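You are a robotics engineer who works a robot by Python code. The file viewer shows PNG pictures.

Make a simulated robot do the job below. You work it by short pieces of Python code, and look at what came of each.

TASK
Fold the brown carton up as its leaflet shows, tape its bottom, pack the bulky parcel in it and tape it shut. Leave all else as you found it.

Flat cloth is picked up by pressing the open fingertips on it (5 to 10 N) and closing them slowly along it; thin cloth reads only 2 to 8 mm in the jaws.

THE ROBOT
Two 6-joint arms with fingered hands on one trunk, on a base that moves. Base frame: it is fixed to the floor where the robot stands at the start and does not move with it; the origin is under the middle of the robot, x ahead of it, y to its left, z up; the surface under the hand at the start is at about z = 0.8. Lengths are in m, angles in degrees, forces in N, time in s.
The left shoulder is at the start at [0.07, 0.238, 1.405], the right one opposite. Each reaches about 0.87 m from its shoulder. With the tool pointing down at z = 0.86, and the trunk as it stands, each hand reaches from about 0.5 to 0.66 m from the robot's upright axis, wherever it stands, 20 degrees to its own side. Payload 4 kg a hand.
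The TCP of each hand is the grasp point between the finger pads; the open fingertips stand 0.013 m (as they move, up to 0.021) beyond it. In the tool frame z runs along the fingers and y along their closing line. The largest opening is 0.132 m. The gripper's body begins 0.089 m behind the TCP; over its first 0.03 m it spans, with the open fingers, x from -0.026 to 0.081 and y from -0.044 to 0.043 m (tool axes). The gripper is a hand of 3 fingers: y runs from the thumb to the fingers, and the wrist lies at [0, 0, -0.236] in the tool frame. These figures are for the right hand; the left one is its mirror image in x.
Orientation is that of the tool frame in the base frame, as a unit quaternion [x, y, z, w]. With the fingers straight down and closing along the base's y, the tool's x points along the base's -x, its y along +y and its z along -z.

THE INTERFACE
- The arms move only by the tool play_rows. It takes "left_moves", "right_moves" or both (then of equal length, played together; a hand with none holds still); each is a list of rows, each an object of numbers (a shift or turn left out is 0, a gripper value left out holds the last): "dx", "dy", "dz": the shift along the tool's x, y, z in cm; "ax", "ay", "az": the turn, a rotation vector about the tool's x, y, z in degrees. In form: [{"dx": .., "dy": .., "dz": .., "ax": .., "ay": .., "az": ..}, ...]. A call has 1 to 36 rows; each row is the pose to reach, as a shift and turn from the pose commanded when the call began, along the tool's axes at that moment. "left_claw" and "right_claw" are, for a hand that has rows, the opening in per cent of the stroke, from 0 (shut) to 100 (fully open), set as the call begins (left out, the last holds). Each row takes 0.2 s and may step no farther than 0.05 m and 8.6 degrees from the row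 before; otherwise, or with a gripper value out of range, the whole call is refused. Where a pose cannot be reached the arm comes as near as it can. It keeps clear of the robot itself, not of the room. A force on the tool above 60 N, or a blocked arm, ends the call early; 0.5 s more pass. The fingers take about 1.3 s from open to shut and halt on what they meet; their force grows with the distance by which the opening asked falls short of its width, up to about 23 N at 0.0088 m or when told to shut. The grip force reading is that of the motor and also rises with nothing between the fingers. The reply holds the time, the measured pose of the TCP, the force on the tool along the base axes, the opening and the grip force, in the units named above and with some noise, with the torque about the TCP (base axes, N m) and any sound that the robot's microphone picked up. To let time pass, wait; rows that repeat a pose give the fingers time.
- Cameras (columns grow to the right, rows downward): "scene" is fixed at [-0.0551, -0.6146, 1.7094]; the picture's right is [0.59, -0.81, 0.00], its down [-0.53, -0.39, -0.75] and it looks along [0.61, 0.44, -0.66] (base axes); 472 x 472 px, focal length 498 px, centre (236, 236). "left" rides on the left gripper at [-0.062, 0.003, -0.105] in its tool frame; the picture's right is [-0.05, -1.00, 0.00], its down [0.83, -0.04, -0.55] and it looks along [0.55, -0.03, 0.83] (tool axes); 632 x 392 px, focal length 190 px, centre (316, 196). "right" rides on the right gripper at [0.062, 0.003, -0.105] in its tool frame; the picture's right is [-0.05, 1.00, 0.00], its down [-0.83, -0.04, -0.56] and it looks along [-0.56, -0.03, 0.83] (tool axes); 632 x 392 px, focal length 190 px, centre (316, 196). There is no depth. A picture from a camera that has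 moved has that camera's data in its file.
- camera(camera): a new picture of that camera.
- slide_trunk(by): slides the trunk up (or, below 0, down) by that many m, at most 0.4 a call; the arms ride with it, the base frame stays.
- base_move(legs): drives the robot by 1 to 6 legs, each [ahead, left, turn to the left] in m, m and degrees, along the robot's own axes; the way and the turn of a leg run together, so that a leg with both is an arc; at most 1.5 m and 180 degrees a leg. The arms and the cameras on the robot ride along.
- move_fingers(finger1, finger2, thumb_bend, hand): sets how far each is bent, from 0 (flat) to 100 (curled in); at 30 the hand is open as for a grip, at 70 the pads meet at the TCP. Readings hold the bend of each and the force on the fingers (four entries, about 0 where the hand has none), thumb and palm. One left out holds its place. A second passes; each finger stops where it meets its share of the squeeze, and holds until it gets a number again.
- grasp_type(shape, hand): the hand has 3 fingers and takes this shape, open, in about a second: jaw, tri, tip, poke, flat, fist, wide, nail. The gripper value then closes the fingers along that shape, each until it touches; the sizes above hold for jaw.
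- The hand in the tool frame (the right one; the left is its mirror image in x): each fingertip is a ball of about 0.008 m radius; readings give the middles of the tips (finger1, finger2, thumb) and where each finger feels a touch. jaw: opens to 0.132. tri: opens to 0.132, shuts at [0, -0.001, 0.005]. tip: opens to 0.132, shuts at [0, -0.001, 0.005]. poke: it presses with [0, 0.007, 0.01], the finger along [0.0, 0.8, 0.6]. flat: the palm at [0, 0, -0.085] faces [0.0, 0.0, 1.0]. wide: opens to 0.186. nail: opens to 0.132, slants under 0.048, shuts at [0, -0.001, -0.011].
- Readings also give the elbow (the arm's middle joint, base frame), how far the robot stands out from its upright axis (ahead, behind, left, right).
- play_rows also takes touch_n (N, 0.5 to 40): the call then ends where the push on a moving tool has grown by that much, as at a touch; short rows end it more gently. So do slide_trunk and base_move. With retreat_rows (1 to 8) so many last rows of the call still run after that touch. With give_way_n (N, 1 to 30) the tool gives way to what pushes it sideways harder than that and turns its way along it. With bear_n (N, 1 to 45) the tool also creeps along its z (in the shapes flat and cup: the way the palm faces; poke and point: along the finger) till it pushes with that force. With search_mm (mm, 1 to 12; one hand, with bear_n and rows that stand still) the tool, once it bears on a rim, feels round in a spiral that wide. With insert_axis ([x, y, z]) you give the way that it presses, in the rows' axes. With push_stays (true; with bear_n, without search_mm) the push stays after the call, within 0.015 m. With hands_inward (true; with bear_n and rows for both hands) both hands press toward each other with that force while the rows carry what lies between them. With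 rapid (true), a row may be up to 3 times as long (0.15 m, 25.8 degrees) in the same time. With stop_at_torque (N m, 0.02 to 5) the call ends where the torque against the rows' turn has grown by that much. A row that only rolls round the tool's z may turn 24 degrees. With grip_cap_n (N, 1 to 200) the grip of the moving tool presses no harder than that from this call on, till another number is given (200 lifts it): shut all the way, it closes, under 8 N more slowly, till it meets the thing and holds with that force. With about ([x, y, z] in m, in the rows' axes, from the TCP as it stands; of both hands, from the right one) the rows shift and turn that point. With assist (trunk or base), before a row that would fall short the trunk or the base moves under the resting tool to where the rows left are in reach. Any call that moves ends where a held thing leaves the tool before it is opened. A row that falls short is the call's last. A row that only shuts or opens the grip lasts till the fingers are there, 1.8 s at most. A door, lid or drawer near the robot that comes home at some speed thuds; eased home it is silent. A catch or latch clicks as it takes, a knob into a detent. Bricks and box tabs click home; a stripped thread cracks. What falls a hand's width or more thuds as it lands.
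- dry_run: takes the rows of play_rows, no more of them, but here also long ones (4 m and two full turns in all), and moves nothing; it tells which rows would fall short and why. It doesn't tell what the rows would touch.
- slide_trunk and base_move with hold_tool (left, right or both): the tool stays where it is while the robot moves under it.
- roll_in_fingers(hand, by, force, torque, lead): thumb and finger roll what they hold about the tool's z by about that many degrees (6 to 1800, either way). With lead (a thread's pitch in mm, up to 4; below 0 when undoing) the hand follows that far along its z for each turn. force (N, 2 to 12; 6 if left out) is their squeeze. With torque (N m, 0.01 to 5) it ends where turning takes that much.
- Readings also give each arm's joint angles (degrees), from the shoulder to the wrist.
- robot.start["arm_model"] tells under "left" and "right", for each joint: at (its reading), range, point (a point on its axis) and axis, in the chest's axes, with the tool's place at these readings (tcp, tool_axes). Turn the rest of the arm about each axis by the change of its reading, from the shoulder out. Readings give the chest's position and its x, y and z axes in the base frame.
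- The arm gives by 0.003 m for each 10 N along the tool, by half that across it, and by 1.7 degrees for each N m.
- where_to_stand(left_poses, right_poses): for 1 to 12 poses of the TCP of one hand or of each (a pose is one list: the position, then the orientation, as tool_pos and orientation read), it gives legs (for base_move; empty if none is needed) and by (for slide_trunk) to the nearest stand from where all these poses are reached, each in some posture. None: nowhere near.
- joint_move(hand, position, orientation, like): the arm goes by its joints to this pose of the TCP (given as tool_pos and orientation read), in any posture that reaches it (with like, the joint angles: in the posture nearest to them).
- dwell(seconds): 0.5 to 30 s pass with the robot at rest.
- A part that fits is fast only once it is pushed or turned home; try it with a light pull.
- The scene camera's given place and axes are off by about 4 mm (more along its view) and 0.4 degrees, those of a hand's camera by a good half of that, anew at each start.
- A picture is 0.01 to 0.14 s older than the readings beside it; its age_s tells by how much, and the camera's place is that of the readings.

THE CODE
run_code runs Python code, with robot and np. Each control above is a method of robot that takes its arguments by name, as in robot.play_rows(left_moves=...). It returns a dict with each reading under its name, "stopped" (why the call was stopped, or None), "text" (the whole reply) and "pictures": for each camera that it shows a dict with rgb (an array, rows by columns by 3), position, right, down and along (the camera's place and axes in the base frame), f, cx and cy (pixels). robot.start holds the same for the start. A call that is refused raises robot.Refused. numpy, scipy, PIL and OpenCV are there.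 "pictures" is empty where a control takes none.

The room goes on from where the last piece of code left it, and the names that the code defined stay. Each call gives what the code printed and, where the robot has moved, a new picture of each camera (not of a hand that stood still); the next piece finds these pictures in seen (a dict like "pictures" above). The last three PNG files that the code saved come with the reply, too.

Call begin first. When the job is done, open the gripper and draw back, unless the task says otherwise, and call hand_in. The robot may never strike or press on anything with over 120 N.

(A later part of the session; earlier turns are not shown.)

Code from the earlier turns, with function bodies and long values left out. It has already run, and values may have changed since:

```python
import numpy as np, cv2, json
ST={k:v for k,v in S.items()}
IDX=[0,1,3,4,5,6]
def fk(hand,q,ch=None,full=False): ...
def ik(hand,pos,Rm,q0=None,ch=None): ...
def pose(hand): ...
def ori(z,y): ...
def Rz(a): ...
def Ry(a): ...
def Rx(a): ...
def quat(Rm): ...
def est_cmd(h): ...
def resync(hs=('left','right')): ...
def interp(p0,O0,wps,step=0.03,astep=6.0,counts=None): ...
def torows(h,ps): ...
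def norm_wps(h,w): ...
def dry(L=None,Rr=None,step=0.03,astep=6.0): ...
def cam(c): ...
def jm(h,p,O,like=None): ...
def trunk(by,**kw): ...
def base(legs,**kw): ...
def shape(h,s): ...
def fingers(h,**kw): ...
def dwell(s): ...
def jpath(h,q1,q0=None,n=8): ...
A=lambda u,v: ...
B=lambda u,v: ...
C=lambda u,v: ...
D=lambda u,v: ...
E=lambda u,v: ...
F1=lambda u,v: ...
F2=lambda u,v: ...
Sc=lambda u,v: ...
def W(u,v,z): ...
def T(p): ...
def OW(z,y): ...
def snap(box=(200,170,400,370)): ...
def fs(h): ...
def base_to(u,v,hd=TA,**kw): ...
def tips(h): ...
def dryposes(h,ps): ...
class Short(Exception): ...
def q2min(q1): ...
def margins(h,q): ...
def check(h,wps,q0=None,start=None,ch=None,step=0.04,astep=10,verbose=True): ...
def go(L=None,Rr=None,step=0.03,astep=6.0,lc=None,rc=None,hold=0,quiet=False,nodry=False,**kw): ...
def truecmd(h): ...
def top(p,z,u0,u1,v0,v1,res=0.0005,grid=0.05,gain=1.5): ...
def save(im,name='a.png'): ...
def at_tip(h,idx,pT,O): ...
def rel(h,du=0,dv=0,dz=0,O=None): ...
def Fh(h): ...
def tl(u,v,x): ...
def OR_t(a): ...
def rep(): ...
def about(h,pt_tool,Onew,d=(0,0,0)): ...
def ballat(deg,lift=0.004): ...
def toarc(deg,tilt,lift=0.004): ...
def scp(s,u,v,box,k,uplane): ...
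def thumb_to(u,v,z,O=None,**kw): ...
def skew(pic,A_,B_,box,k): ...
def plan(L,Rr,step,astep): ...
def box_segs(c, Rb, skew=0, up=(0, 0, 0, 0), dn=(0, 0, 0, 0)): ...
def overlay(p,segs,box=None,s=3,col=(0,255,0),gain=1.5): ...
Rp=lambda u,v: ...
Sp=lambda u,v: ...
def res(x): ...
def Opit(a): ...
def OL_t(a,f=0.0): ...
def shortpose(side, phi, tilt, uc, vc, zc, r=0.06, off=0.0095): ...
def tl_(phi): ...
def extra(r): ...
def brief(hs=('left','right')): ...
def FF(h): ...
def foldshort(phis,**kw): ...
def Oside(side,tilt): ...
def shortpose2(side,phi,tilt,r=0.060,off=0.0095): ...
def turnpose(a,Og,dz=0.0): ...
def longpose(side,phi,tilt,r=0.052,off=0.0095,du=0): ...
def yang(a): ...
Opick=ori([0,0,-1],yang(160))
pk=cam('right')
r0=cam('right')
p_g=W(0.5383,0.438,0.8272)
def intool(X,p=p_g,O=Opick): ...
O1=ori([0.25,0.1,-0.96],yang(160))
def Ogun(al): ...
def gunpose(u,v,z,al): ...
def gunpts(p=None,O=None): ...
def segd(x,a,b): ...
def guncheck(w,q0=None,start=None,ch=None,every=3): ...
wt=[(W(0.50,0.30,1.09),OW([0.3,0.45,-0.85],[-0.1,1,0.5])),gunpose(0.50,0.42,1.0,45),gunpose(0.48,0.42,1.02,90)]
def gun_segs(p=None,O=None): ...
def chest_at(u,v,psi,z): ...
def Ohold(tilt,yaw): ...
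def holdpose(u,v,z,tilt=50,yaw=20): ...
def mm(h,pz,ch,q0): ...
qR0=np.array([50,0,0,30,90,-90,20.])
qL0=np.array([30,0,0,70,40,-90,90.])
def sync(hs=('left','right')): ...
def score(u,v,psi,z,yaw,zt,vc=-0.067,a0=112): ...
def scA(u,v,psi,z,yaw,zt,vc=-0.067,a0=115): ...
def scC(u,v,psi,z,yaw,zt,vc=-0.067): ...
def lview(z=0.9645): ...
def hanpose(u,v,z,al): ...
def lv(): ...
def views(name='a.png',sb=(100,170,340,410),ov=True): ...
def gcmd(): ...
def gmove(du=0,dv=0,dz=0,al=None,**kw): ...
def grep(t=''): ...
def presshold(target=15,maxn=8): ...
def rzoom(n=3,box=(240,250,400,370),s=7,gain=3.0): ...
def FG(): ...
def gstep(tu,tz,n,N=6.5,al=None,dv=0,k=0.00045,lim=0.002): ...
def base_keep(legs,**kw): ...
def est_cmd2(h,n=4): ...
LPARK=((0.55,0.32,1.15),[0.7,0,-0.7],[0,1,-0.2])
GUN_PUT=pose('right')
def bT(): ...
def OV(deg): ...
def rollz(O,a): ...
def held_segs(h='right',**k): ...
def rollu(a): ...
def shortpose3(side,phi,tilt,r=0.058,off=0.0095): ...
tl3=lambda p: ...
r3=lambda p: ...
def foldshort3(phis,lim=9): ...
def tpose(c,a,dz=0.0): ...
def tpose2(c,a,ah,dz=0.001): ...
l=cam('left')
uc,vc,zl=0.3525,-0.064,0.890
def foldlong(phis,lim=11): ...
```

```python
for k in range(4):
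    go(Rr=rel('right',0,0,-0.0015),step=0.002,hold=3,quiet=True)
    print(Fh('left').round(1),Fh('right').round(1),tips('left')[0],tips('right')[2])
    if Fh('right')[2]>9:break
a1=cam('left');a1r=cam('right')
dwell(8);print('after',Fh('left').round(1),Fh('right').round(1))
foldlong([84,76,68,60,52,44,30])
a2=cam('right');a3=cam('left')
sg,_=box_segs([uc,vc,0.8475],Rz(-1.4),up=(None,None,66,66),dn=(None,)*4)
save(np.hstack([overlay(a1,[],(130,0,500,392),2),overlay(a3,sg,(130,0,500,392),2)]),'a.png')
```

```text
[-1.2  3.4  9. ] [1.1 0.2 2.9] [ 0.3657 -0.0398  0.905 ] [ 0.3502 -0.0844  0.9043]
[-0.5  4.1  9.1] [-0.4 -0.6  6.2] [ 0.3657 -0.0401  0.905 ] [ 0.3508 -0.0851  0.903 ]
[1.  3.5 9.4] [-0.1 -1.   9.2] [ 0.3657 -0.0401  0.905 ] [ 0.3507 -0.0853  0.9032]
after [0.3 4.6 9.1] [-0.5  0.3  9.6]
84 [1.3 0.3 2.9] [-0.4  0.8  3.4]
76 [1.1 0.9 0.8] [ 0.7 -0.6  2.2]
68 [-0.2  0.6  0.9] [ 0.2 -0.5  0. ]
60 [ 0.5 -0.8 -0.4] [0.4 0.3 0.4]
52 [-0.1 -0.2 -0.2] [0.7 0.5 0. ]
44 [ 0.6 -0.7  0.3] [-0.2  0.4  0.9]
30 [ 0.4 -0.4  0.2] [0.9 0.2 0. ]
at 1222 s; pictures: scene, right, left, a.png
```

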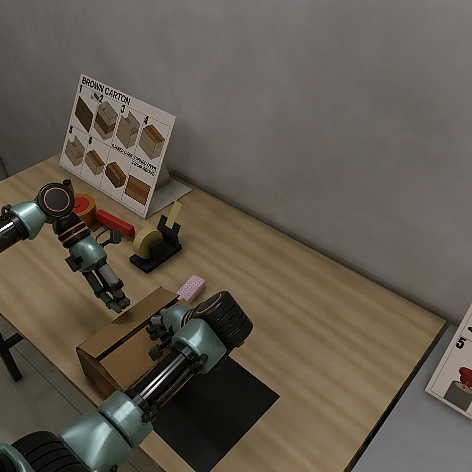

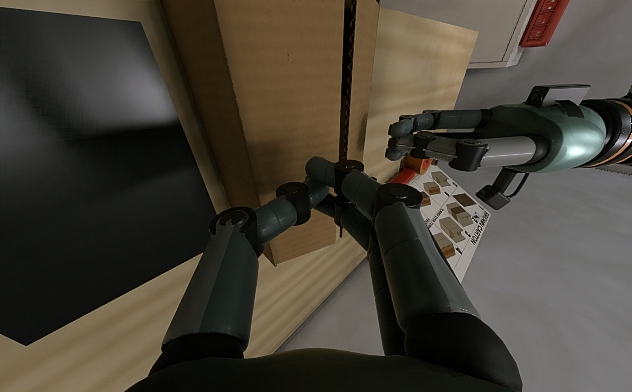

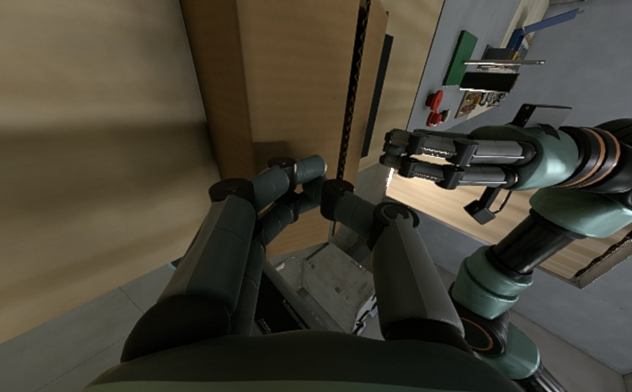

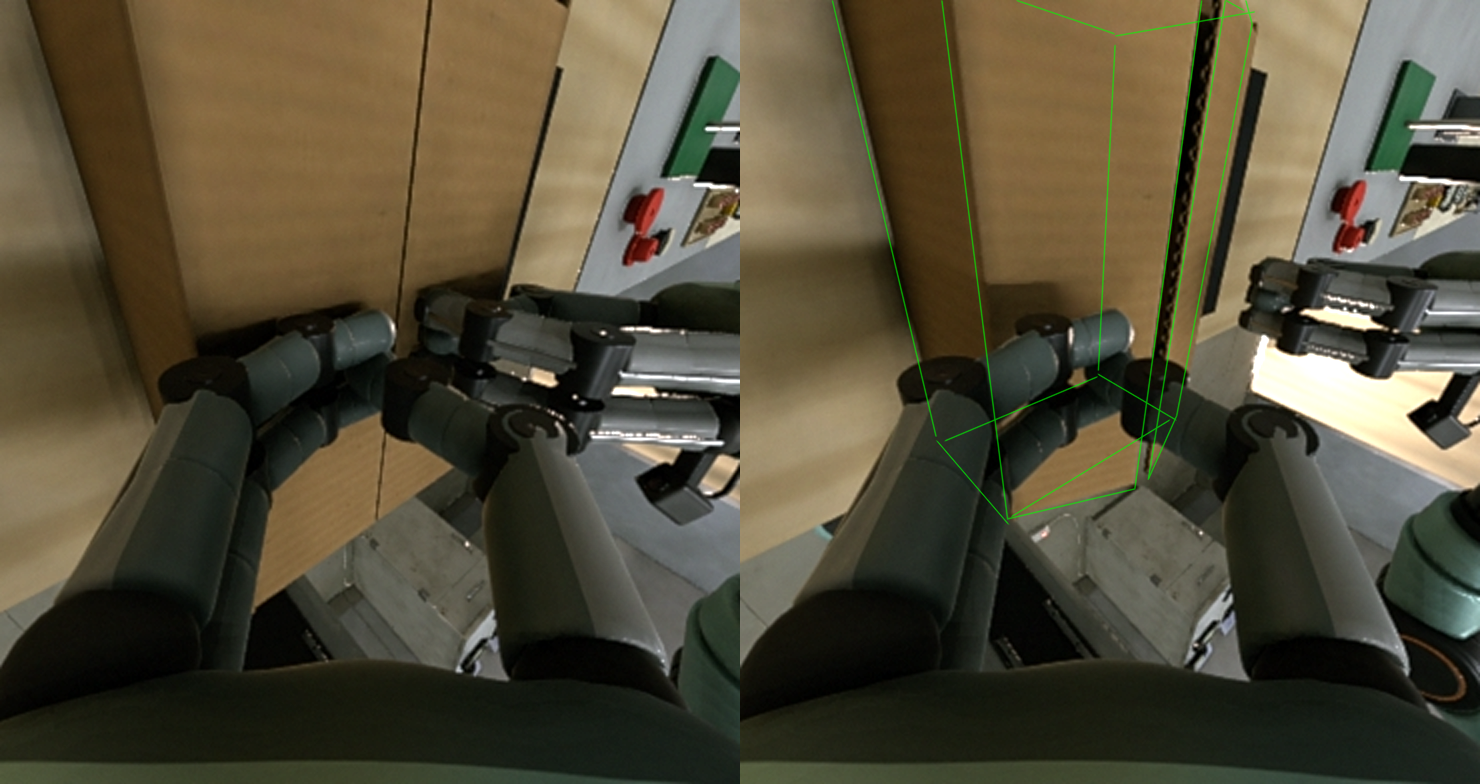

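```python
trunk(1.425-ST['chest position'][2]);sync()
ur,vr=bT()
go(L=[rel('left',0,0.03,0.04),(W(ur+0.55,vr+0.32,1.15),OW(LPARK[1],LPARK[2]))],Rr=[rel('right',0,-0.03,0.04),(W(ur+0.53,vr-0.26,1.12),OW([0.7,0,-0.7],[0,1,0]))],rc=100,step=0.025,quiet=True)
base_to(-0.18,0.43);base_to(-0.037,0.43)
base([[0,0,20.4-ST['robot x, y, heading'][2]]]);sync()
hubB=GUN_PUT[0]*[1,1,0]
w=[(hubB+[-0.04,-0.02,1.05],ori([0.3,0.1,-0.95],yang(135))),(hubB+[0,0,0.93],Opick)]
check('right',w+[(hubB+[0,0,0.82],Opick)])
go(Rr=w,step=0.02,hold=2)
pk2=cam('right');save(np.hstack([top(pk,0.851,0.42,0.68,0.22,0.60,res=0.0005),top(pk2,0.851,0.42,0.68,0.22,0.60,res=0.0005)]),'a.png')
```

```text
L T [ 0.3516 -0.0075  0.9662] z [ 0.   -0.7  -0.72] y [ 0.    0.72 -0.7 ] F [ 0.6 -0.1  0.2] M [-0.03 -0.    0.02] gap 0.0003 gf 22.8 q [ 20  -3  76  42 -94  94]
R T [ 0.3515 -0.12    0.9644] z [ 0.    0.69 -0.72] y [-0.    0.72  0.69] F [ 0.1 -0.2 -0.2] M [ 0.04 -0.02  0.  ] gap 0.0 gf 23.1 q [ 20  -2  76  42 -94 -86]
[-0.1762, -0.0471, 1.4224]
L T [0.3709 0.7462 1.1462] z [ 0.7  -0.   -0.71] y [-0.1   0.99 -0.1 ] F [-0.2  0.8  1.1] M [-0.01 -0.02 -0.02] gap 0.0003 gf 23.1 q [  5  32 127  24 -82 116]
R T [0.353  0.1662 1.1206] z [ 0.7   0.   -0.71] y [-0.  1.  0.] F [-0.3  0.4 -0.4] M [ 0.   -0.01  0.02] gap 0.1321 gf 0.1 q [  0  10 130   7 -86 -83]
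[-0.1423, 0.4315, -4.7]
base T [-0.1794  0.4175  0.    ]
L T [0.5129 0.7543 1.1453] z [ 0.7  -0.   -0.71] y [-0.1   0.99 -0.1 ] F [-0.3  0.2 -0.8] M [-0.01  0.02 -0.01] gap 0.0003 gf 23.2 q [  5  32 127  24 -82 117]
R T [0.4957 0.1744 1.1198] z [ 0.7   0.   -0.71] y [-0.  1.  0.] F [-0.6  0.   0.2] M [ 0.02 -0.03  0.  ] gap 0.1321 gf 0.1 q [  0   9 130   7 -86 -84]
[0.0015, 0.4364, -4.8]
base T [-0.0365  0.4349  0.    ]
L T [0.3242 0.9559 1.1463] z [ 0.64  0.3  -0.71] y [-0.51  0.85 -0.1 ] F [-0.2  0.9  0.1] M [ 0.03  0.01 -0.01] gap 0.0003 gf 23.0 q [  5  32 126  24 -82 116]
R T [0.5536 0.4244 1.1197] z [ 0.63  0.3  -0.71] y [-0.43  0.91  0.01] F [-0.2  0.1 -0.1] M [ 0.   -0.02 -0.03] gap 0.1321 gf 0.0 q [  0   9 130   7 -86 -84]
[0.0021, 0.4325, 20.2]
right end q [  22.    0.   58.    0.  -80. -140.] err 0.00 jump 12 min|q6| 80 {'body': 10, 'q6': 6}
R T [0.5389 0.4371 0.9293] z [-0. -0. -1.] y [-0.97  0.26  0.  ] F [-0.1 -0.5 -0.9] M [0.01 0.   0.03] gap 0.1321 gf 0.0 q [  20    1   82    1 -102 -140]
at 1241 s; pictures: scene, right, left, a.png
```

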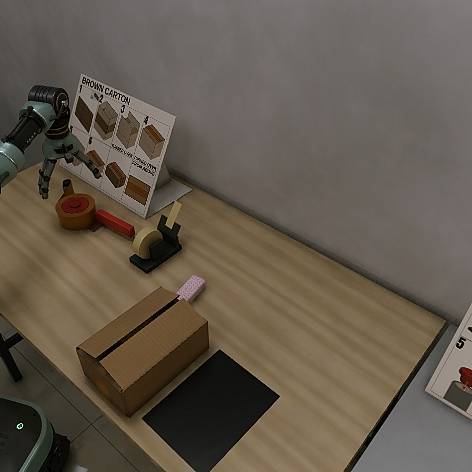

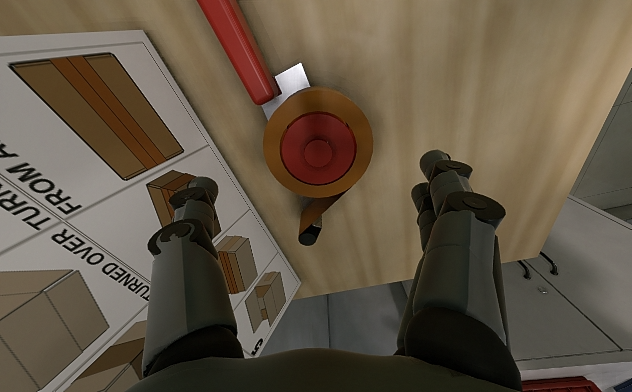

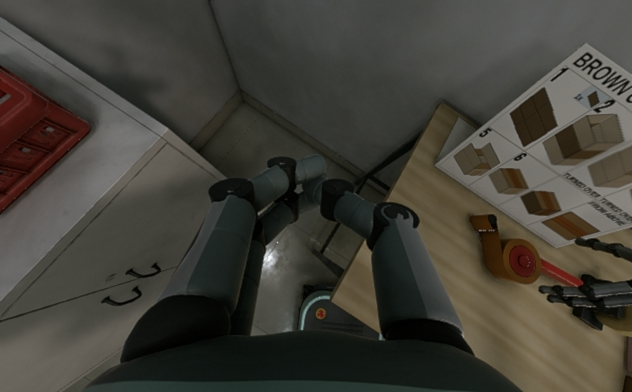

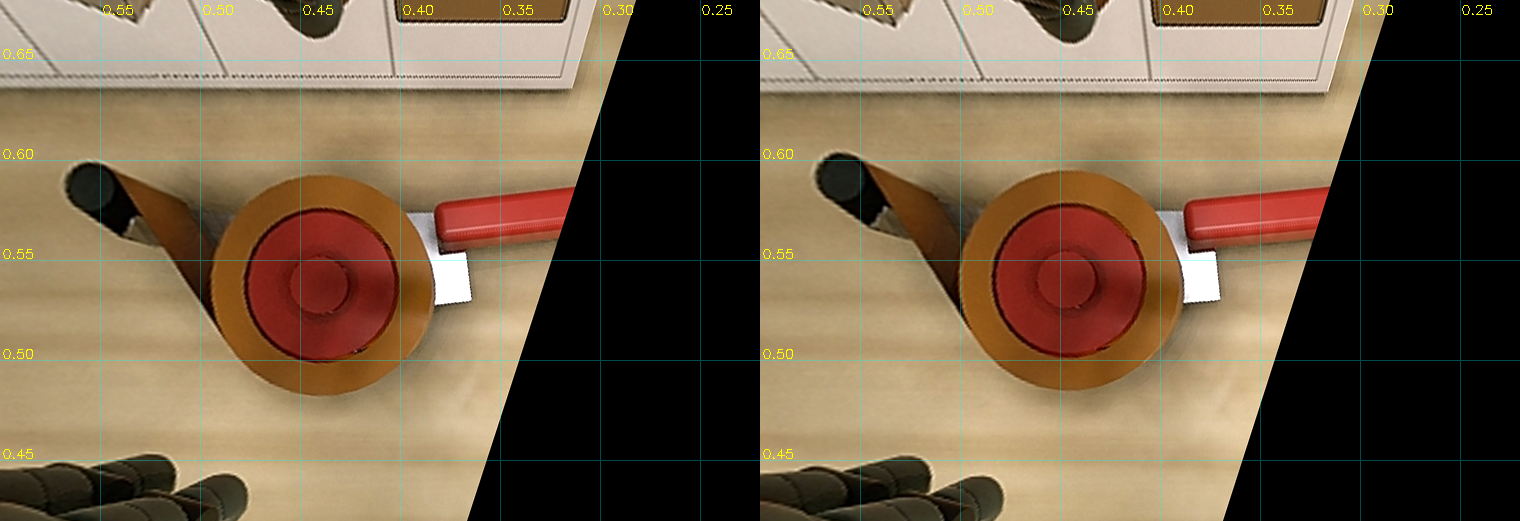

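```python
hubB=W(0.5405,0.4435,0);Op2=Rz(-0.8)@Opick
go(Rr=(hubB+[0,0,0.875],Op2),step=0.015,quiet=True)
go(Rr=(hubB+[0,0,0.8275],Op2),step=0.004,touch_n=2.5)
go(Rr=(None,None),rc=0,hold=8,grip_cap_n=200);dwell(0.7);fs('right');print(ST['right_touch'])
rg=cam('right');p_g2=pose('right');print(T(p_g2[0]))
go(Rr=rel('right',0,0,0.02),step=0.004,hold=5);fs('right')
rg2=cam('right')
save(np.hstack([overlay(r0,[],(130,0,450,360),1.8,gain=1.5),overlay(rg,[],(130,0,450,360),1.8,gain=1.5),overlay(rg2,gun_segs(),(130,0,450,360),1.8,gain=1.5)]),'a.png')
```

```text
R T [0.5401 0.444  0.8254] z [ 0. -0. -1.] y [-0.96  0.27 -0.  ] F [-0.7  0.   0.2] M [-0.01  0.03 -0.02] gap 0.1321 gf 0.0 q [  22    0   61    0  -82 -139]
R T [0.5399 0.4437 0.8256] z [ 0.  0. -1.] y [-0.96  0.27  0.  ] F [-0.2 -1.2  0.3] M [0.04 0.01 0.04] gap 0.1003 gf 23.1 q [  22    0   61    0  -82 -139]
right jaw tips [[0.0121, 0.0588, 0.0049], [-0.0123, 0.0583, 0.0054], [0.0001, -0.0581, 0.0044]] bend [39.0, 40.0, 40.0] ff [10.7, 11.7, 0.1, 0.1, 22.7, 0.1] gap 0.1003
[[0.01, 0.0542, 0.005], [-0.0115, 0.0527, 0.0046], [0.0001, -0.0522, 0.0041]]
[0.5398 0.4437 0.8256]
R T [0.5408 0.442  0.8471] z [ 0.  0. -1.] y [-0.96  0.27  0.  ] F [ 0.3 -0.4 -4. ] M [0.07 0.04 0.02] gap 0.1003 gf 23.1 q [  20    0   66    0  -86 -139]
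right jaw tips [[0.0117, 0.059, 0.0065], [-0.0123, 0.0583, 0.0054], [0.0001, -0.0581, 0.0044]] bend [39.0, 40.0, 40.0] ff [10.8, 11.7, 0.0, 0.0, 22.6, 0.0] gap 0.1003
at 1254 s; pictures: scene, right, a.png
```

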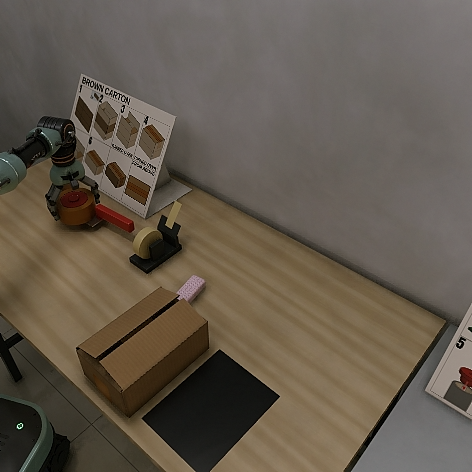

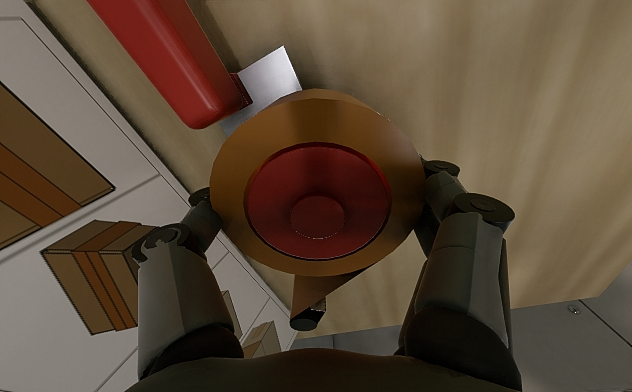

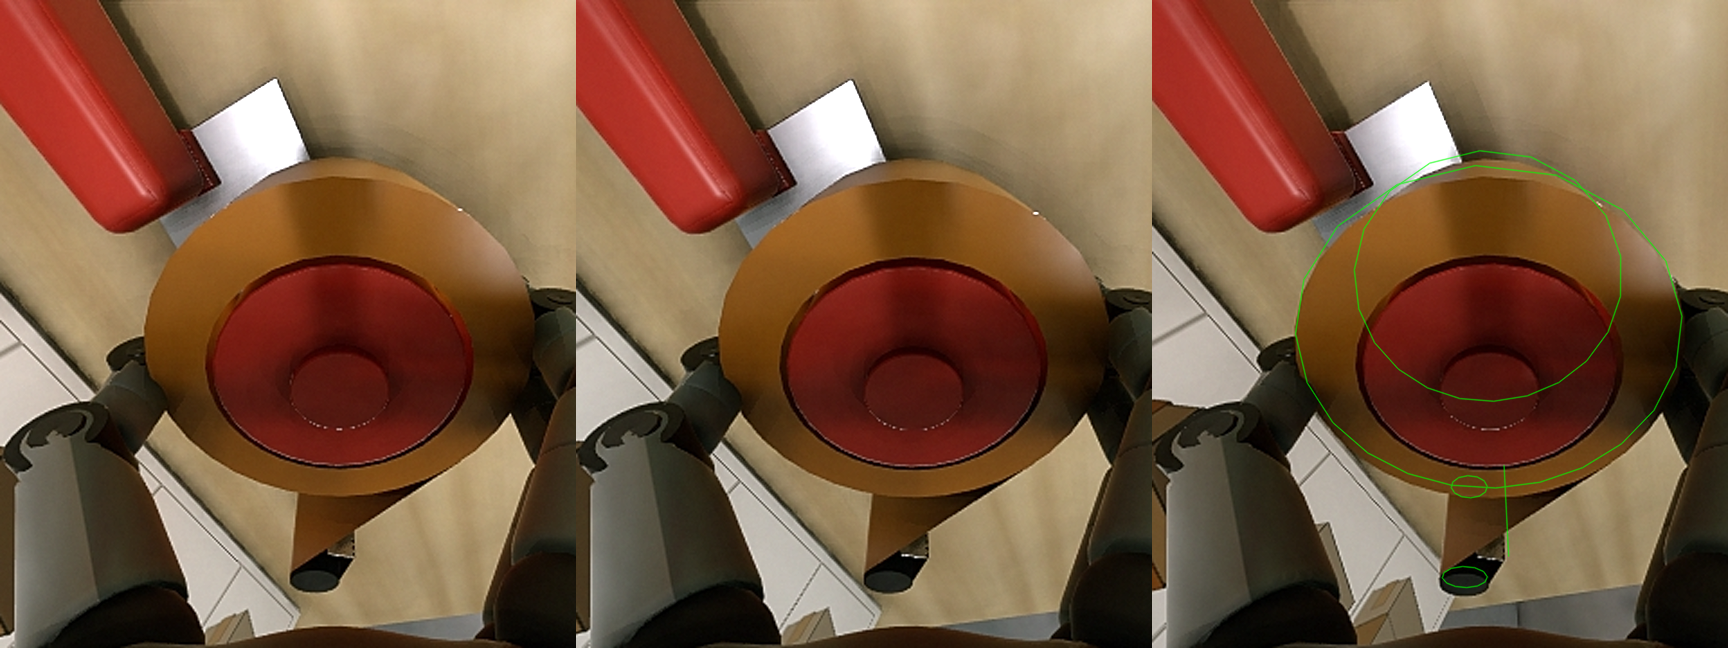

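```python
go(Rr=[(p_g+[0,0,0.09],Opick),(p_g+W(-0.02,-0.01,0.225),O1)],step=0.015,astep=3,quiet=True)
base([[0,0,-5-ST['robot x, y, heading'][2]]]);sync()
go(Rr=wt,step=0.02,astep=5,hold=3);fs('right');print(gunpts())
for z in (1.20,1.226,1.26):
    print(z,scA(-0.045,-0.113,0,z,6,0.8945,vc=-0.064,a0=110),scC(-0.228,-0.08,0,z,10,0.8945,vc=-0.063))
print([l for l in ST['text'].split('\n') if 'trunk travel' in l])
```

```text
L T [0.5132 0.7519 1.1468] z [ 0.71 -0.   -0.71] y [-0.1   0.99 -0.1 ] F [-1.2  0.7  0.6] M [-0.01  0.03 -0.03] gap 0.0003 gf 23.1 q [  5  32 127  24 -82 117]
R T [0.4636 0.191  1.0513] z [ 0.27  0.   -0.96] y [-0.72  0.66 -0.2 ] F [ 0.  -0.1 -3.9] M [ 0.06 -0.    0.02] gap 0.1002 gf 23.0 q [  12    1  115    2 -111 -138]
[0.0023, 0.435, -5.0]
R T [0.5371 0.4167 1.1282] z [-0.  1. -0.] y [ 0.94 -0.   -0.34] F [-0.2 -1.  -4. ] M [-0.02 -0.01  0.03] gap 0.0999 gf 22.9 q [ 30   2  60  91 -91  20]
right jaw tips [[0.012, 0.0583, 0.0063], [-0.0116, 0.0583, 0.006], [0.0001, -0.0581, 0.0044]] bend [40.0, 40.0, 40.0] ff [10.2, 12.7, 0.1, 0.0, 21.3, 0.0] gap 0.0999
{'rol': array([0.4805, 0.4134, 1.02  ]), 'hub': array([0.5379, 0.4169, 1.1276]), 'blade': array([0.5074, 0.4134, 1.0308]), 'han': array([0.504 , 0.4174, 1.3201])}
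1.2 (np.float64(1.194860380670467), array([32.,  8.,  1., 13.])) (np.float64(11.511568595918023), array([39., 14., 12., 15., 20.]))
1.226 (np.float64(5.567683118197632), array([26.,  8.,  6., 16.])) (np.float64(12.907504589714806), array([39., 16., 13., 14., 24.]))
1.26 (np.float64(5.654041473004974), array([ 6.,  9., 12., 21.])) (np.float64(13.974478730388027), array([38., 17., 15., 14., 29.]))
['trunk travel left (down, up): [-0.869, 0.071]']
at 1272 s; pictures: scene, right, left
```

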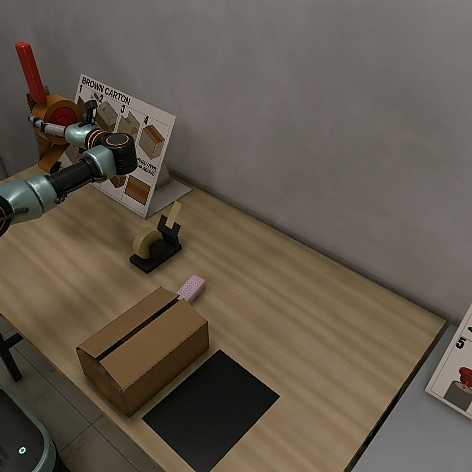

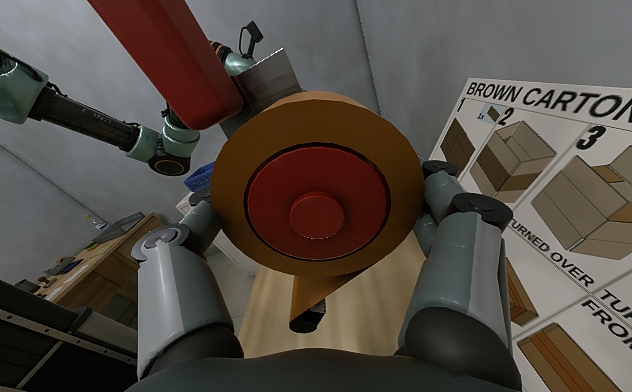

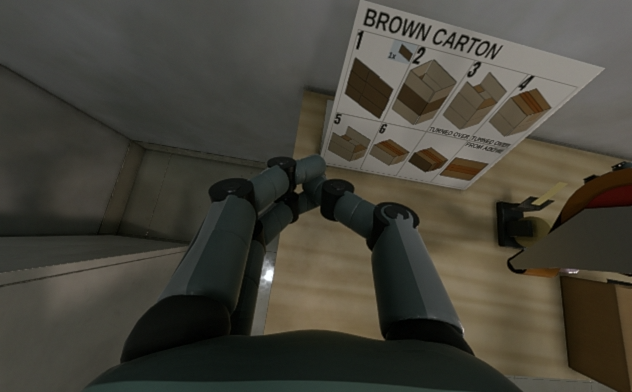

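```python
base_to(-0.045,-0.113);sync()
ur,vr=bT()
wL=[holdpose(0.43,0.06,1.10,48,10)]
wR=[gunpose(0.50,-0.17,1.06,100)]
check('left',wL);guncheck(wR)
for z in (1.33,1.29): 
    ch=chest_at(ur,vr,0,z);print(z,mm('left',wL[0],ch,qL0),mm('right',wR[0],ch,qR0))
```

```text
L T [0.506  0.2094 1.1458] z [ 0.7  -0.01 -0.71] y [-0.1   0.99 -0.1 ] F [ 0.6 -0.7  0. ] M [-0.04 -0.04 -0.01] gap 0.0003 gf 22.9 q [  5  32 127  24 -82 117]
R T [ 0.5264 -0.126   1.1271] z [ 0.  1. -0.] y [ 0.94 -0.01 -0.34] F [ 0.4 -0.7 -4.1] M [ 0.01 -0.03  0.  ] gap 0.0999 gf 23.2 q [ 30   2  60  91 -91  20]
[-0.0535, -0.1045, -5.3]
base T [-0.0442 -0.1088  0.    ]
left end q [ 10.  25. 108.  73. -95. 122.] err 0.00 jump 10 min|q6| 86 {}
[ 36.   4.  52.  93. -92.  23.] e0.0 rol [ 0.48 -0.15  1.04] han [ 0.54 -0.15  1.34] d_fore 0.30 d_up 0.40 body 18
[ 43.   5.  42.  94. -94.  25.] e0.0 rol [ 0.5  -0.17  1.06] han [ 0.58 -0.17  1.35] d_fore 0.30 d_up 0.40 body 22
1.33 (np.float64(21.270959841414395), array([  19.2191,   29.244 ,    0.    ,  114.6433,   80.136 , -100.8194,  135.3464])) (np.float64(32.68453535154382), array([ 41.9545,   6.5866,   0.    ,  60.7184,  95.7924, -93.2103,  42.9969]))
1.29 (np.float64(17.065654664858954), array([  24.5154,   30.1392,    0.    ,  115.7768,   83.2319, -103.6229,  140.8564])) (np.float64(33.18499267290409), array([ 43.6256,   6.8719,   0.    ,  65.1103,  96.2794, -92.8767,  49.0554]))
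at 1279 s; pictures: scene, right, left
```

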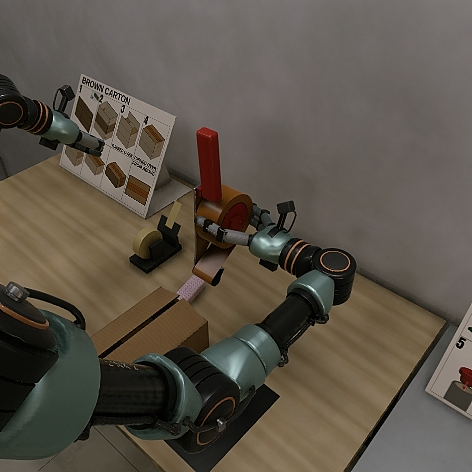

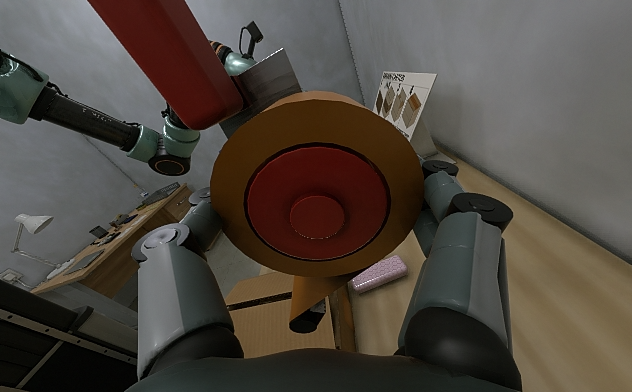

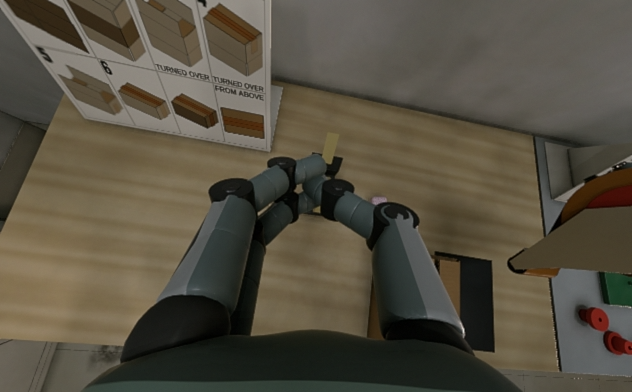

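```python
go(L=wL,Rr=wR,step=0.02,quiet=True)
trunk(-0.10,hold_tool='both');sync()
trunk(1.232-ST['chest position'][2]);sync()
for pz in (gunpose(0.475,-0.067,0.845,110),gunpose(0.44,-0.066,0.905,95)):
    q,e=ik('right',*pz,qR0);_,_,pts=fk('right',q,None,True);print(q[IDX].round(0),round(e,2),'elbow',T(pts[3]),'wrist',T(pts[5]),margins('right',q)['body'])
print(bT(),gunpts())
```

```text
L T [0.4304 0.0624 1.1045] z [ 0.13 -0.73 -0.67] y [-0.12  0.66 -0.75] F [ 0.2  0.3 -0.1] M [-0.01  0.02 -0.04] gap 0.0003 gf 22.9 q [  20   31  115   82 -100  137]
R T [ 0.5741 -0.168   1.1569] z [0. 1. 0.] y [ 0.86 -0.   -0.5 ] F [ 0.2  0.6 -3.8] M [-0.04 -0.04 -0.04] gap 0.0993 gf 22.9 q [ 42   6  62  96 -93  45]
[-0.051, -0.1047, 1.3223]
L T [0.4284 0.0629 1.0151] z [ 0.13 -0.73 -0.67] y [-0.12  0.66 -0.75] F [0.7 0.6 0.4] M [-0.01  0.01 -0.02] gap 0.0003 gf 22.6 q [  20   31  116   82 -100  137]
R T [ 0.5732 -0.1673  1.0679] z [-0.  1. -0.] y [ 0.87  0.   -0.5 ] F [ 0.1  0.  -4.2] M [ 0.01 -0.05 -0.03] gap 0.0993 gf 22.9 q [ 42   6  62  96 -93  45]
[-0.053, -0.108, 1.2319]
[ 43.  -5.  35.  87. -86.  28.] 0.0 elbow [ 0.264  -0.3228  1.0211] wrist [ 0.5657 -0.3003  0.9269] 11.811855401080232
[ 27.  -7.  77.  83. -89.  39.] 0.0 elbow [ 0.193  -0.3109  0.9621] wrist [ 0.5064 -0.2993  1.0076] 4.600998173539292
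[-0.0443 -0.109 ] {'rol': array([ 0.4999, -0.1708,  0.9698]), 'hub': array([ 0.5759, -0.1673,  1.0652]), 'blade': array([ 0.5283, -0.1707,  0.9755]), 'han': array([ 0.5778, -0.167 ,  1.2606])}
at 1289 s; pictures: scene, right, left
```

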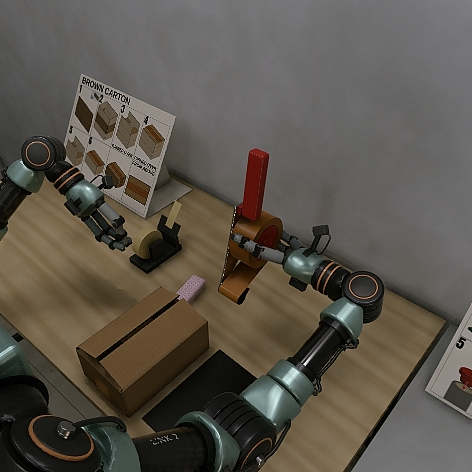

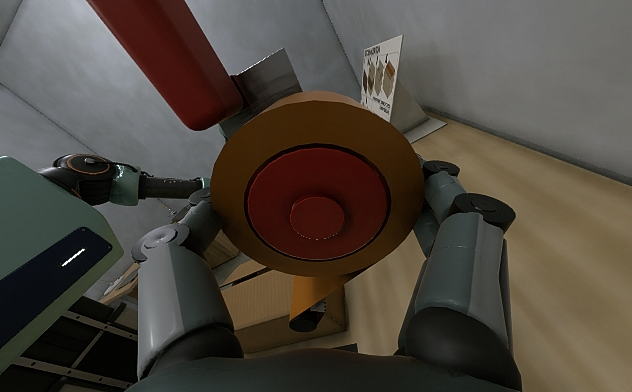

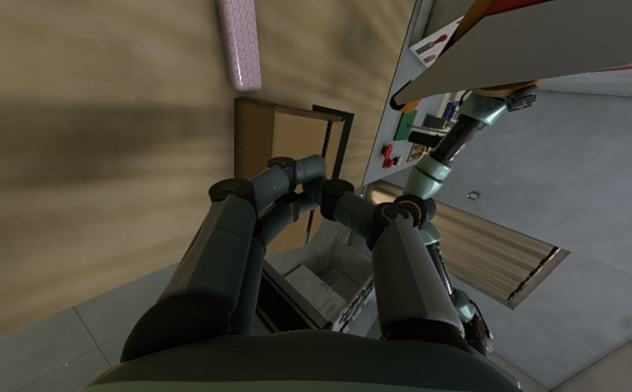

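```python
HV=-0.0793
w=[holdpose(0.41,-0.02,0.97,48,10),holdpose(0.392,HV,0.948,50,7)]
check('left',w+[holdpose(0.392,HV,0.90,49,6)]);go(L=w,step=0.015,quiet=True)
for z in(0.93,0.92,0.912,0.907,0.904):
    go(L=holdpose(0.392,HV,z,49.5,6),step=0.003,hold=3,quiet=True);print(z,Fh('left').round(1),tips('left')[:2].round(4).tolist())
    if Fh('left')[2]>14:break
presshold(16)
l=cam('left');s=cam('scene')
sg,_=box_segs([uc,vc,0.8475],Rz(-1.4),up=(None,None,90,90),dn=(None,)*4)
save(np.hstack([top(l,0.8945,0.39,0.49,-0.15,0.02,res=0.00022,grid=0.01),overlay(s,sg,(50,260,240,442),2.5)[:455]]),'a.png')
```

```text
left end q [   6.   -7.  115.   45. -108.  116.] err 0.00 jump 8 min|q6| 99 {'body': 3, 'q6': 2}
0.93 [-0.3 -0.4  1.3] [[0.4023, -0.0784, 0.9306], [0.3793, -0.0817, 0.9308]]
0.92 [1.3 1.6 3.6] [[0.4019, -0.079, 0.921], [0.3789, -0.0823, 0.9212]]
0.912 [ 1.3 -0.1  4.5] [[0.4011, -0.0776, 0.9132], [0.3782, -0.081, 0.9134]]
0.907 [0.3 0.3 5.1] [[0.4023, -0.0783, 0.9083], [0.3784, -0.081, 0.9081]]
0.904 [-0.1 -0.1  9.6] [[0.4026, -0.0769, 0.9068], [0.3788, -0.0799, 0.907]]
holder [-1.1  1.4 16. ] [ 0.3909 -0.0792  0.9079]
at 1305 s; pictures: scene, left, a.png
```

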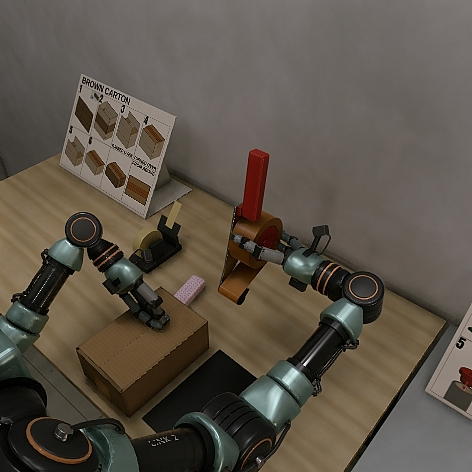

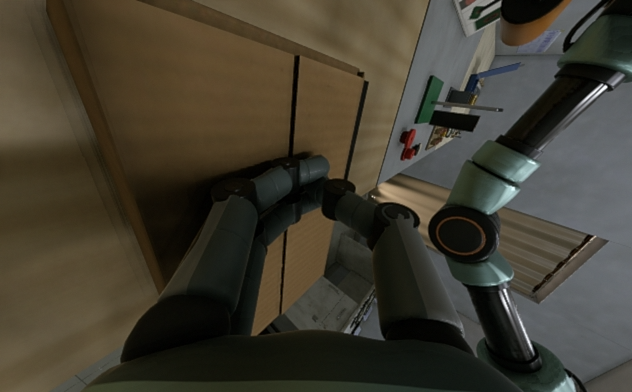

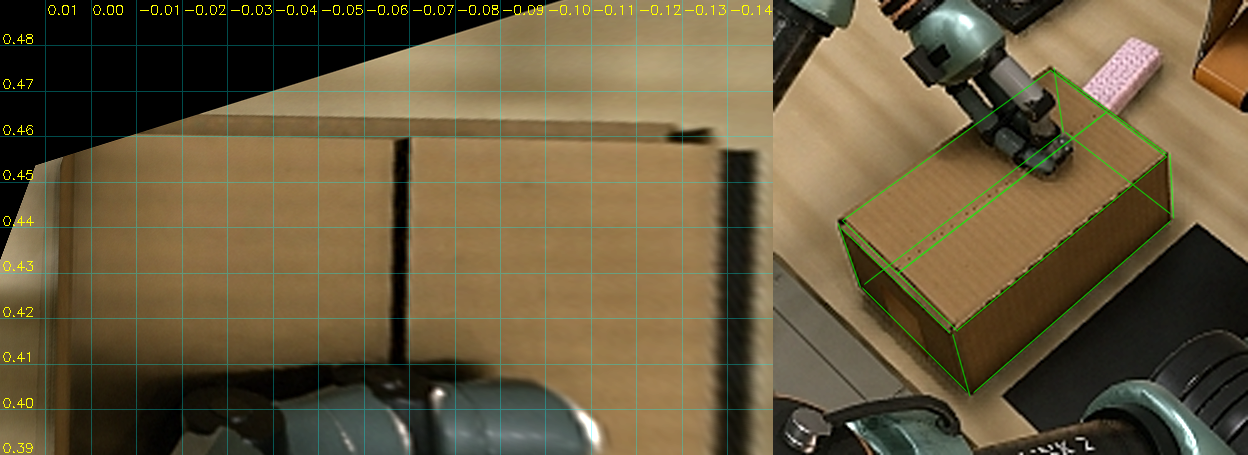

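```python
SV=-0.0668
w=[gunpose(0.497,-0.12,0.93,110),gunpose(0.493,SV,0.90,110),gunpose(0.490,SV,0.847,110)]
guncheck(w,every=2)
go(Rr=w,step=0.015,astep=4,hold=4,quiet=True);grep();print(gunpts())
views(sb=(100,190,340,430))
```

```text
[ 44.   3.  54.  93. -92.  43.] e0.0 rol [ 0.5  -0.15  0.95] han [ 0.6  -0.14  1.23] d_fore 0.31 d_up 0.45 body 20
[ 46.  -2.  44.  88. -89.  39.] e0.0 rol [ 0.5  -0.09  0.92] han [ 0.62 -0.09  1.19] d_fore 0.31 d_up 0.46 body 15
[ 48.  -5.  32.  88. -86.  30.] e0.0 rol [ 0.49 -0.07  0.87] han [ 0.62 -0.06  1.15] d_fore 0.31 d_up 0.44 body 13
[ 56.  -4.  11.  89. -86.  17.] e0.0 rol [ 0.49 -0.07  0.85] han [ 0.62 -0.06  1.12] d_fore 0.30 d_up 0.41 body 15
 rol [ 0.4904 -0.0649  0.8481] cmd [ 0.49   -0.0668  0.847 ] FR [-0.4  0.3  0.7] M [ 0.01 -0.01 -0.03] FL [-2.9 -0.2 16.7]
{'rol': array([ 0.4904, -0.0649,  0.8481]), 'hub': array([ 0.5818, -0.0623,  0.929 ]), 'blade': array([ 0.5195, -0.065 ,  0.8488]), 'han': array([ 0.6171, -0.0627,  1.1212])}
at 1312 s; pictures: scene, right, a.png
```

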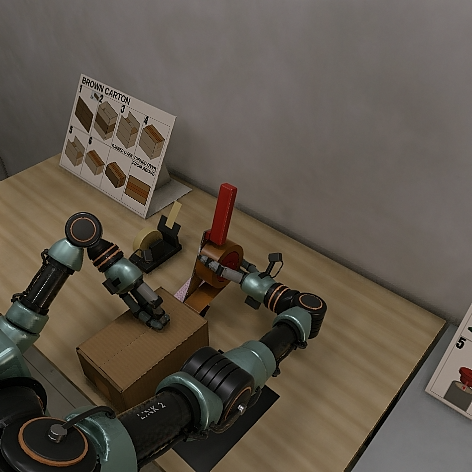

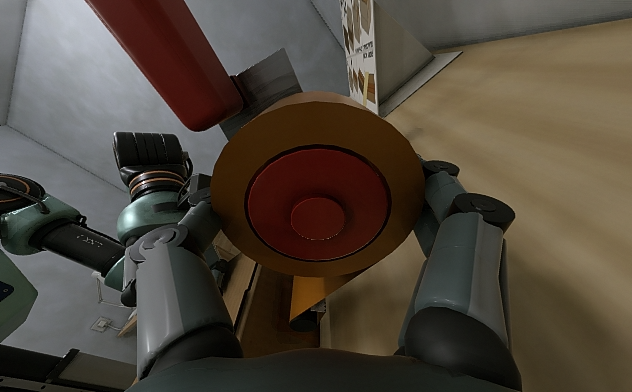

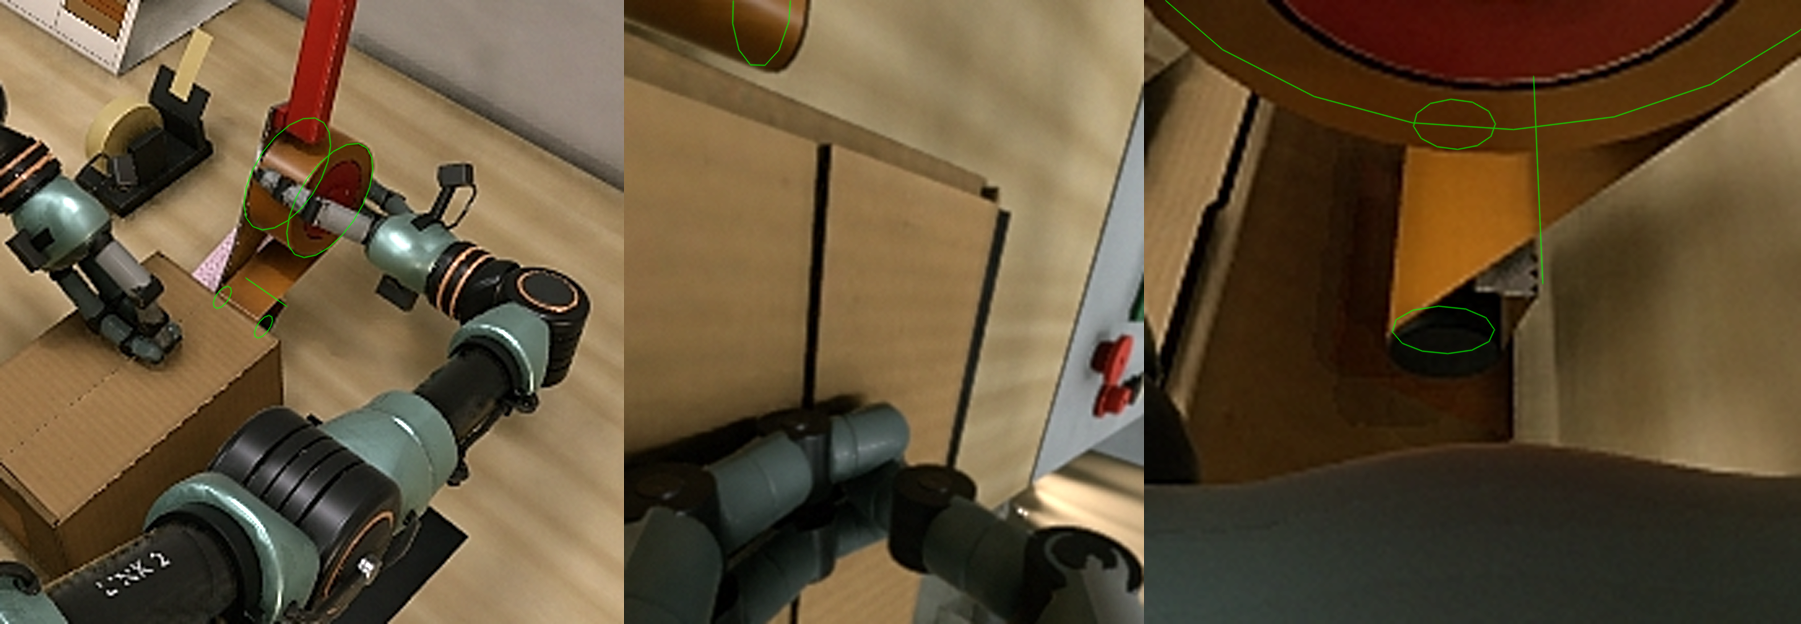

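```python
gmove(-0.010,-0.0012,0,step=0.003,hold=3);grep()
for k in range(8):
    if FG()[0]>5.0:break
    gmove(-0.0013,step=0.002,hold=3);grep()
save(rzoom(gain=4.0),'c.png')
```

```text
rol [ 0.4782 -0.0684  0.8451] cmd [ 0.48  -0.068  0.847] FR [-0.7  0.5 -0.5] M [-0.03 -0.02  0.01] FL [-2.5  0.2 17.1]
 rol [ 0.4784 -0.0671  0.8466] cmd [ 0.4787 -0.068   0.847 ] FR [ 0.  -0.3  0.2] M [0.01 0.01 0.04] FL [-1.6  0.7 16.2]
 rol [ 0.476  -0.0673  0.8456] cmd [ 0.4774 -0.068   0.847 ] FR [ 0.6  0.9 -0.4] M [ 0.02 -0.13 -0.02] FL [-3.2  1.  15.9]
 rol [ 0.4771 -0.0681  0.8461] cmd [ 0.4761 -0.068   0.847 ] FR [ 3.4 -0.6  0.7] M [ 0.01 -0.24 -0.01] FL [-3.6  0.9 16.3]
  >> heard: rip
 rol [ 0.475  -0.0677  0.8464] cmd [ 0.4748 -0.068   0.847 ] FR [ 4.2  0.7 -1. ] M [-0.04 -0.35 -0.04] FL [-2.8  1.3 16.3]
 rol [ 0.475  -0.0673  0.8463] cmd [ 0.4735 -0.068   0.847 ] FR [ 4.9 -0.1  0.4] M [ 0.03 -0.34 -0.05] FL [-3.2  0.8 15.7]
 rol [ 0.4759 -0.0674  0.8461] cmd [ 0.4722 -0.068   0.847 ] FR [6.4 0.3 0.5] M [-0.   -0.54 -0.07] FL [-4.   0.1 16.7]
at 1321 s; pictures: scene, right, c.png
```

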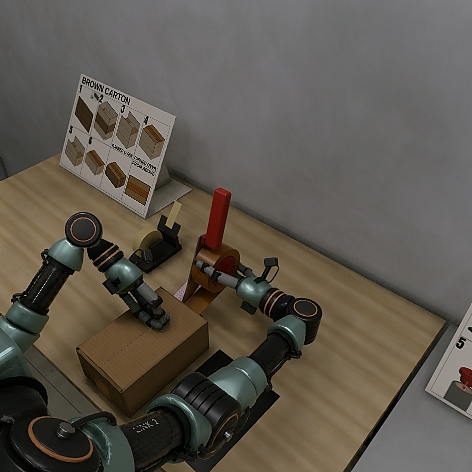

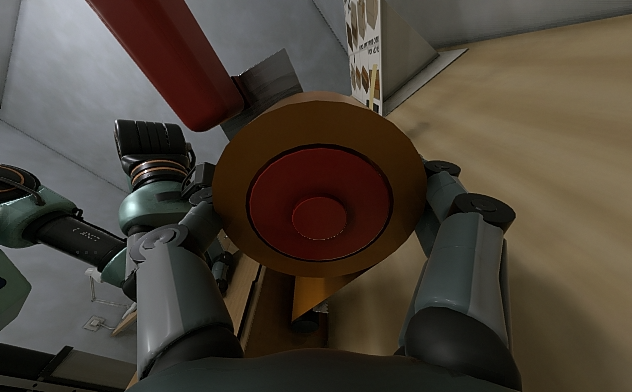

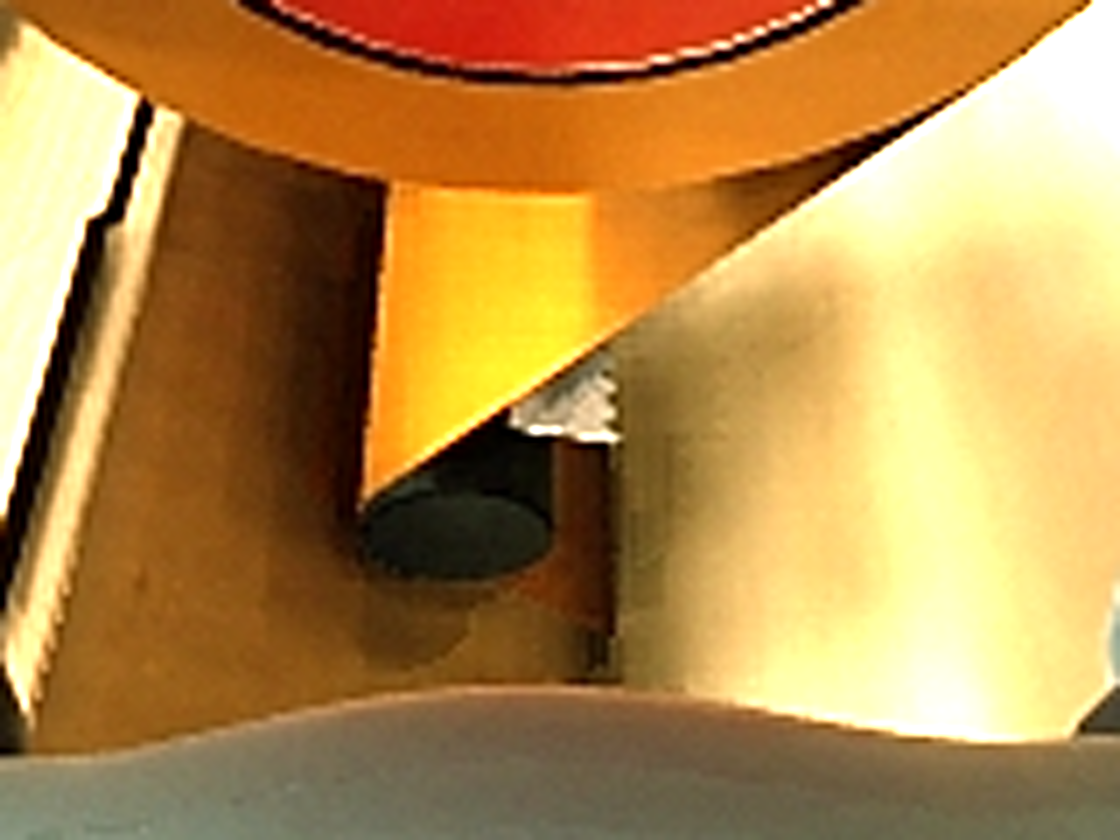

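```python
for k in range(8):
    gstep(0,0.005,(1,0),N=6,lim=0.0012,k=0.0004);grep(k)
views(sb=(100,190,340,430),ov=False);save(rzoom(gain=4.0),'c.png')
```

```text
>> heard: snap, rip
0 rol [ 0.4759 -0.0685  0.8494] cmd [ 0.4724 -0.068   0.852 ] FR [ 5.4  0.2 -0.7] M [-0.01 -0.52 -0.02] FL [-3.5  1.2 17.5]
1 rol [ 0.476  -0.0673  0.855 ] cmd [ 0.4721 -0.068   0.857 ] FR [ 6.4 -0.1  0.5] M [ 0.02 -0.65 -0.01] FL [-4.3  0.1 17.8]
  >> heard: rip
2 rol [ 0.4757 -0.069   0.8611] cmd [ 0.4723 -0.068   0.862 ] FR [ 6.5 -0.   0.1] M [-0.04 -0.58 -0.02] FL [-3.   1.3 17.3]
3 rol [ 0.4762 -0.0674  0.8637] cmd [ 0.4725 -0.068   0.867 ] FR [ 5.6 -0.7 -1. ] M [-0.01 -0.49 -0.04] FL [-4.1 -0.2 17.4]
4 rol [ 0.4743 -0.0687  0.8689] cmd [ 0.4723 -0.068   0.872 ] FR [ 6.4 -0.5 -1. ] M [-0.04 -0.63 -0.04] FL [-2.9  2.  17.1]
5 rol [ 0.4759 -0.0691  0.8732] cmd [ 0.4725 -0.068   0.877 ] FR [ 6.6  0.9 -0.4] M [-0.03 -0.57 -0.06] FL [-3.3  1.4 17.5]
  >> heard: rip
6 rol [ 0.4754 -0.0669  0.8792] cmd [ 0.4728 -0.068   0.882 ] FR [ 5.6 -0.6 -0.9] M [-0.02 -0.57 -0.04] FL [-4.   0.9 16.4]
7 rol [ 0.4758 -0.0677  0.8847] cmd [ 0.4726 -0.068   0.887 ] FR [ 6.7 -0.3 -1. ] M [-0.02 -0.6  -0.04] FL [-4.2  0.5 16.9]
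at 1333 s; pictures: scene, right, a.png, c.png
```

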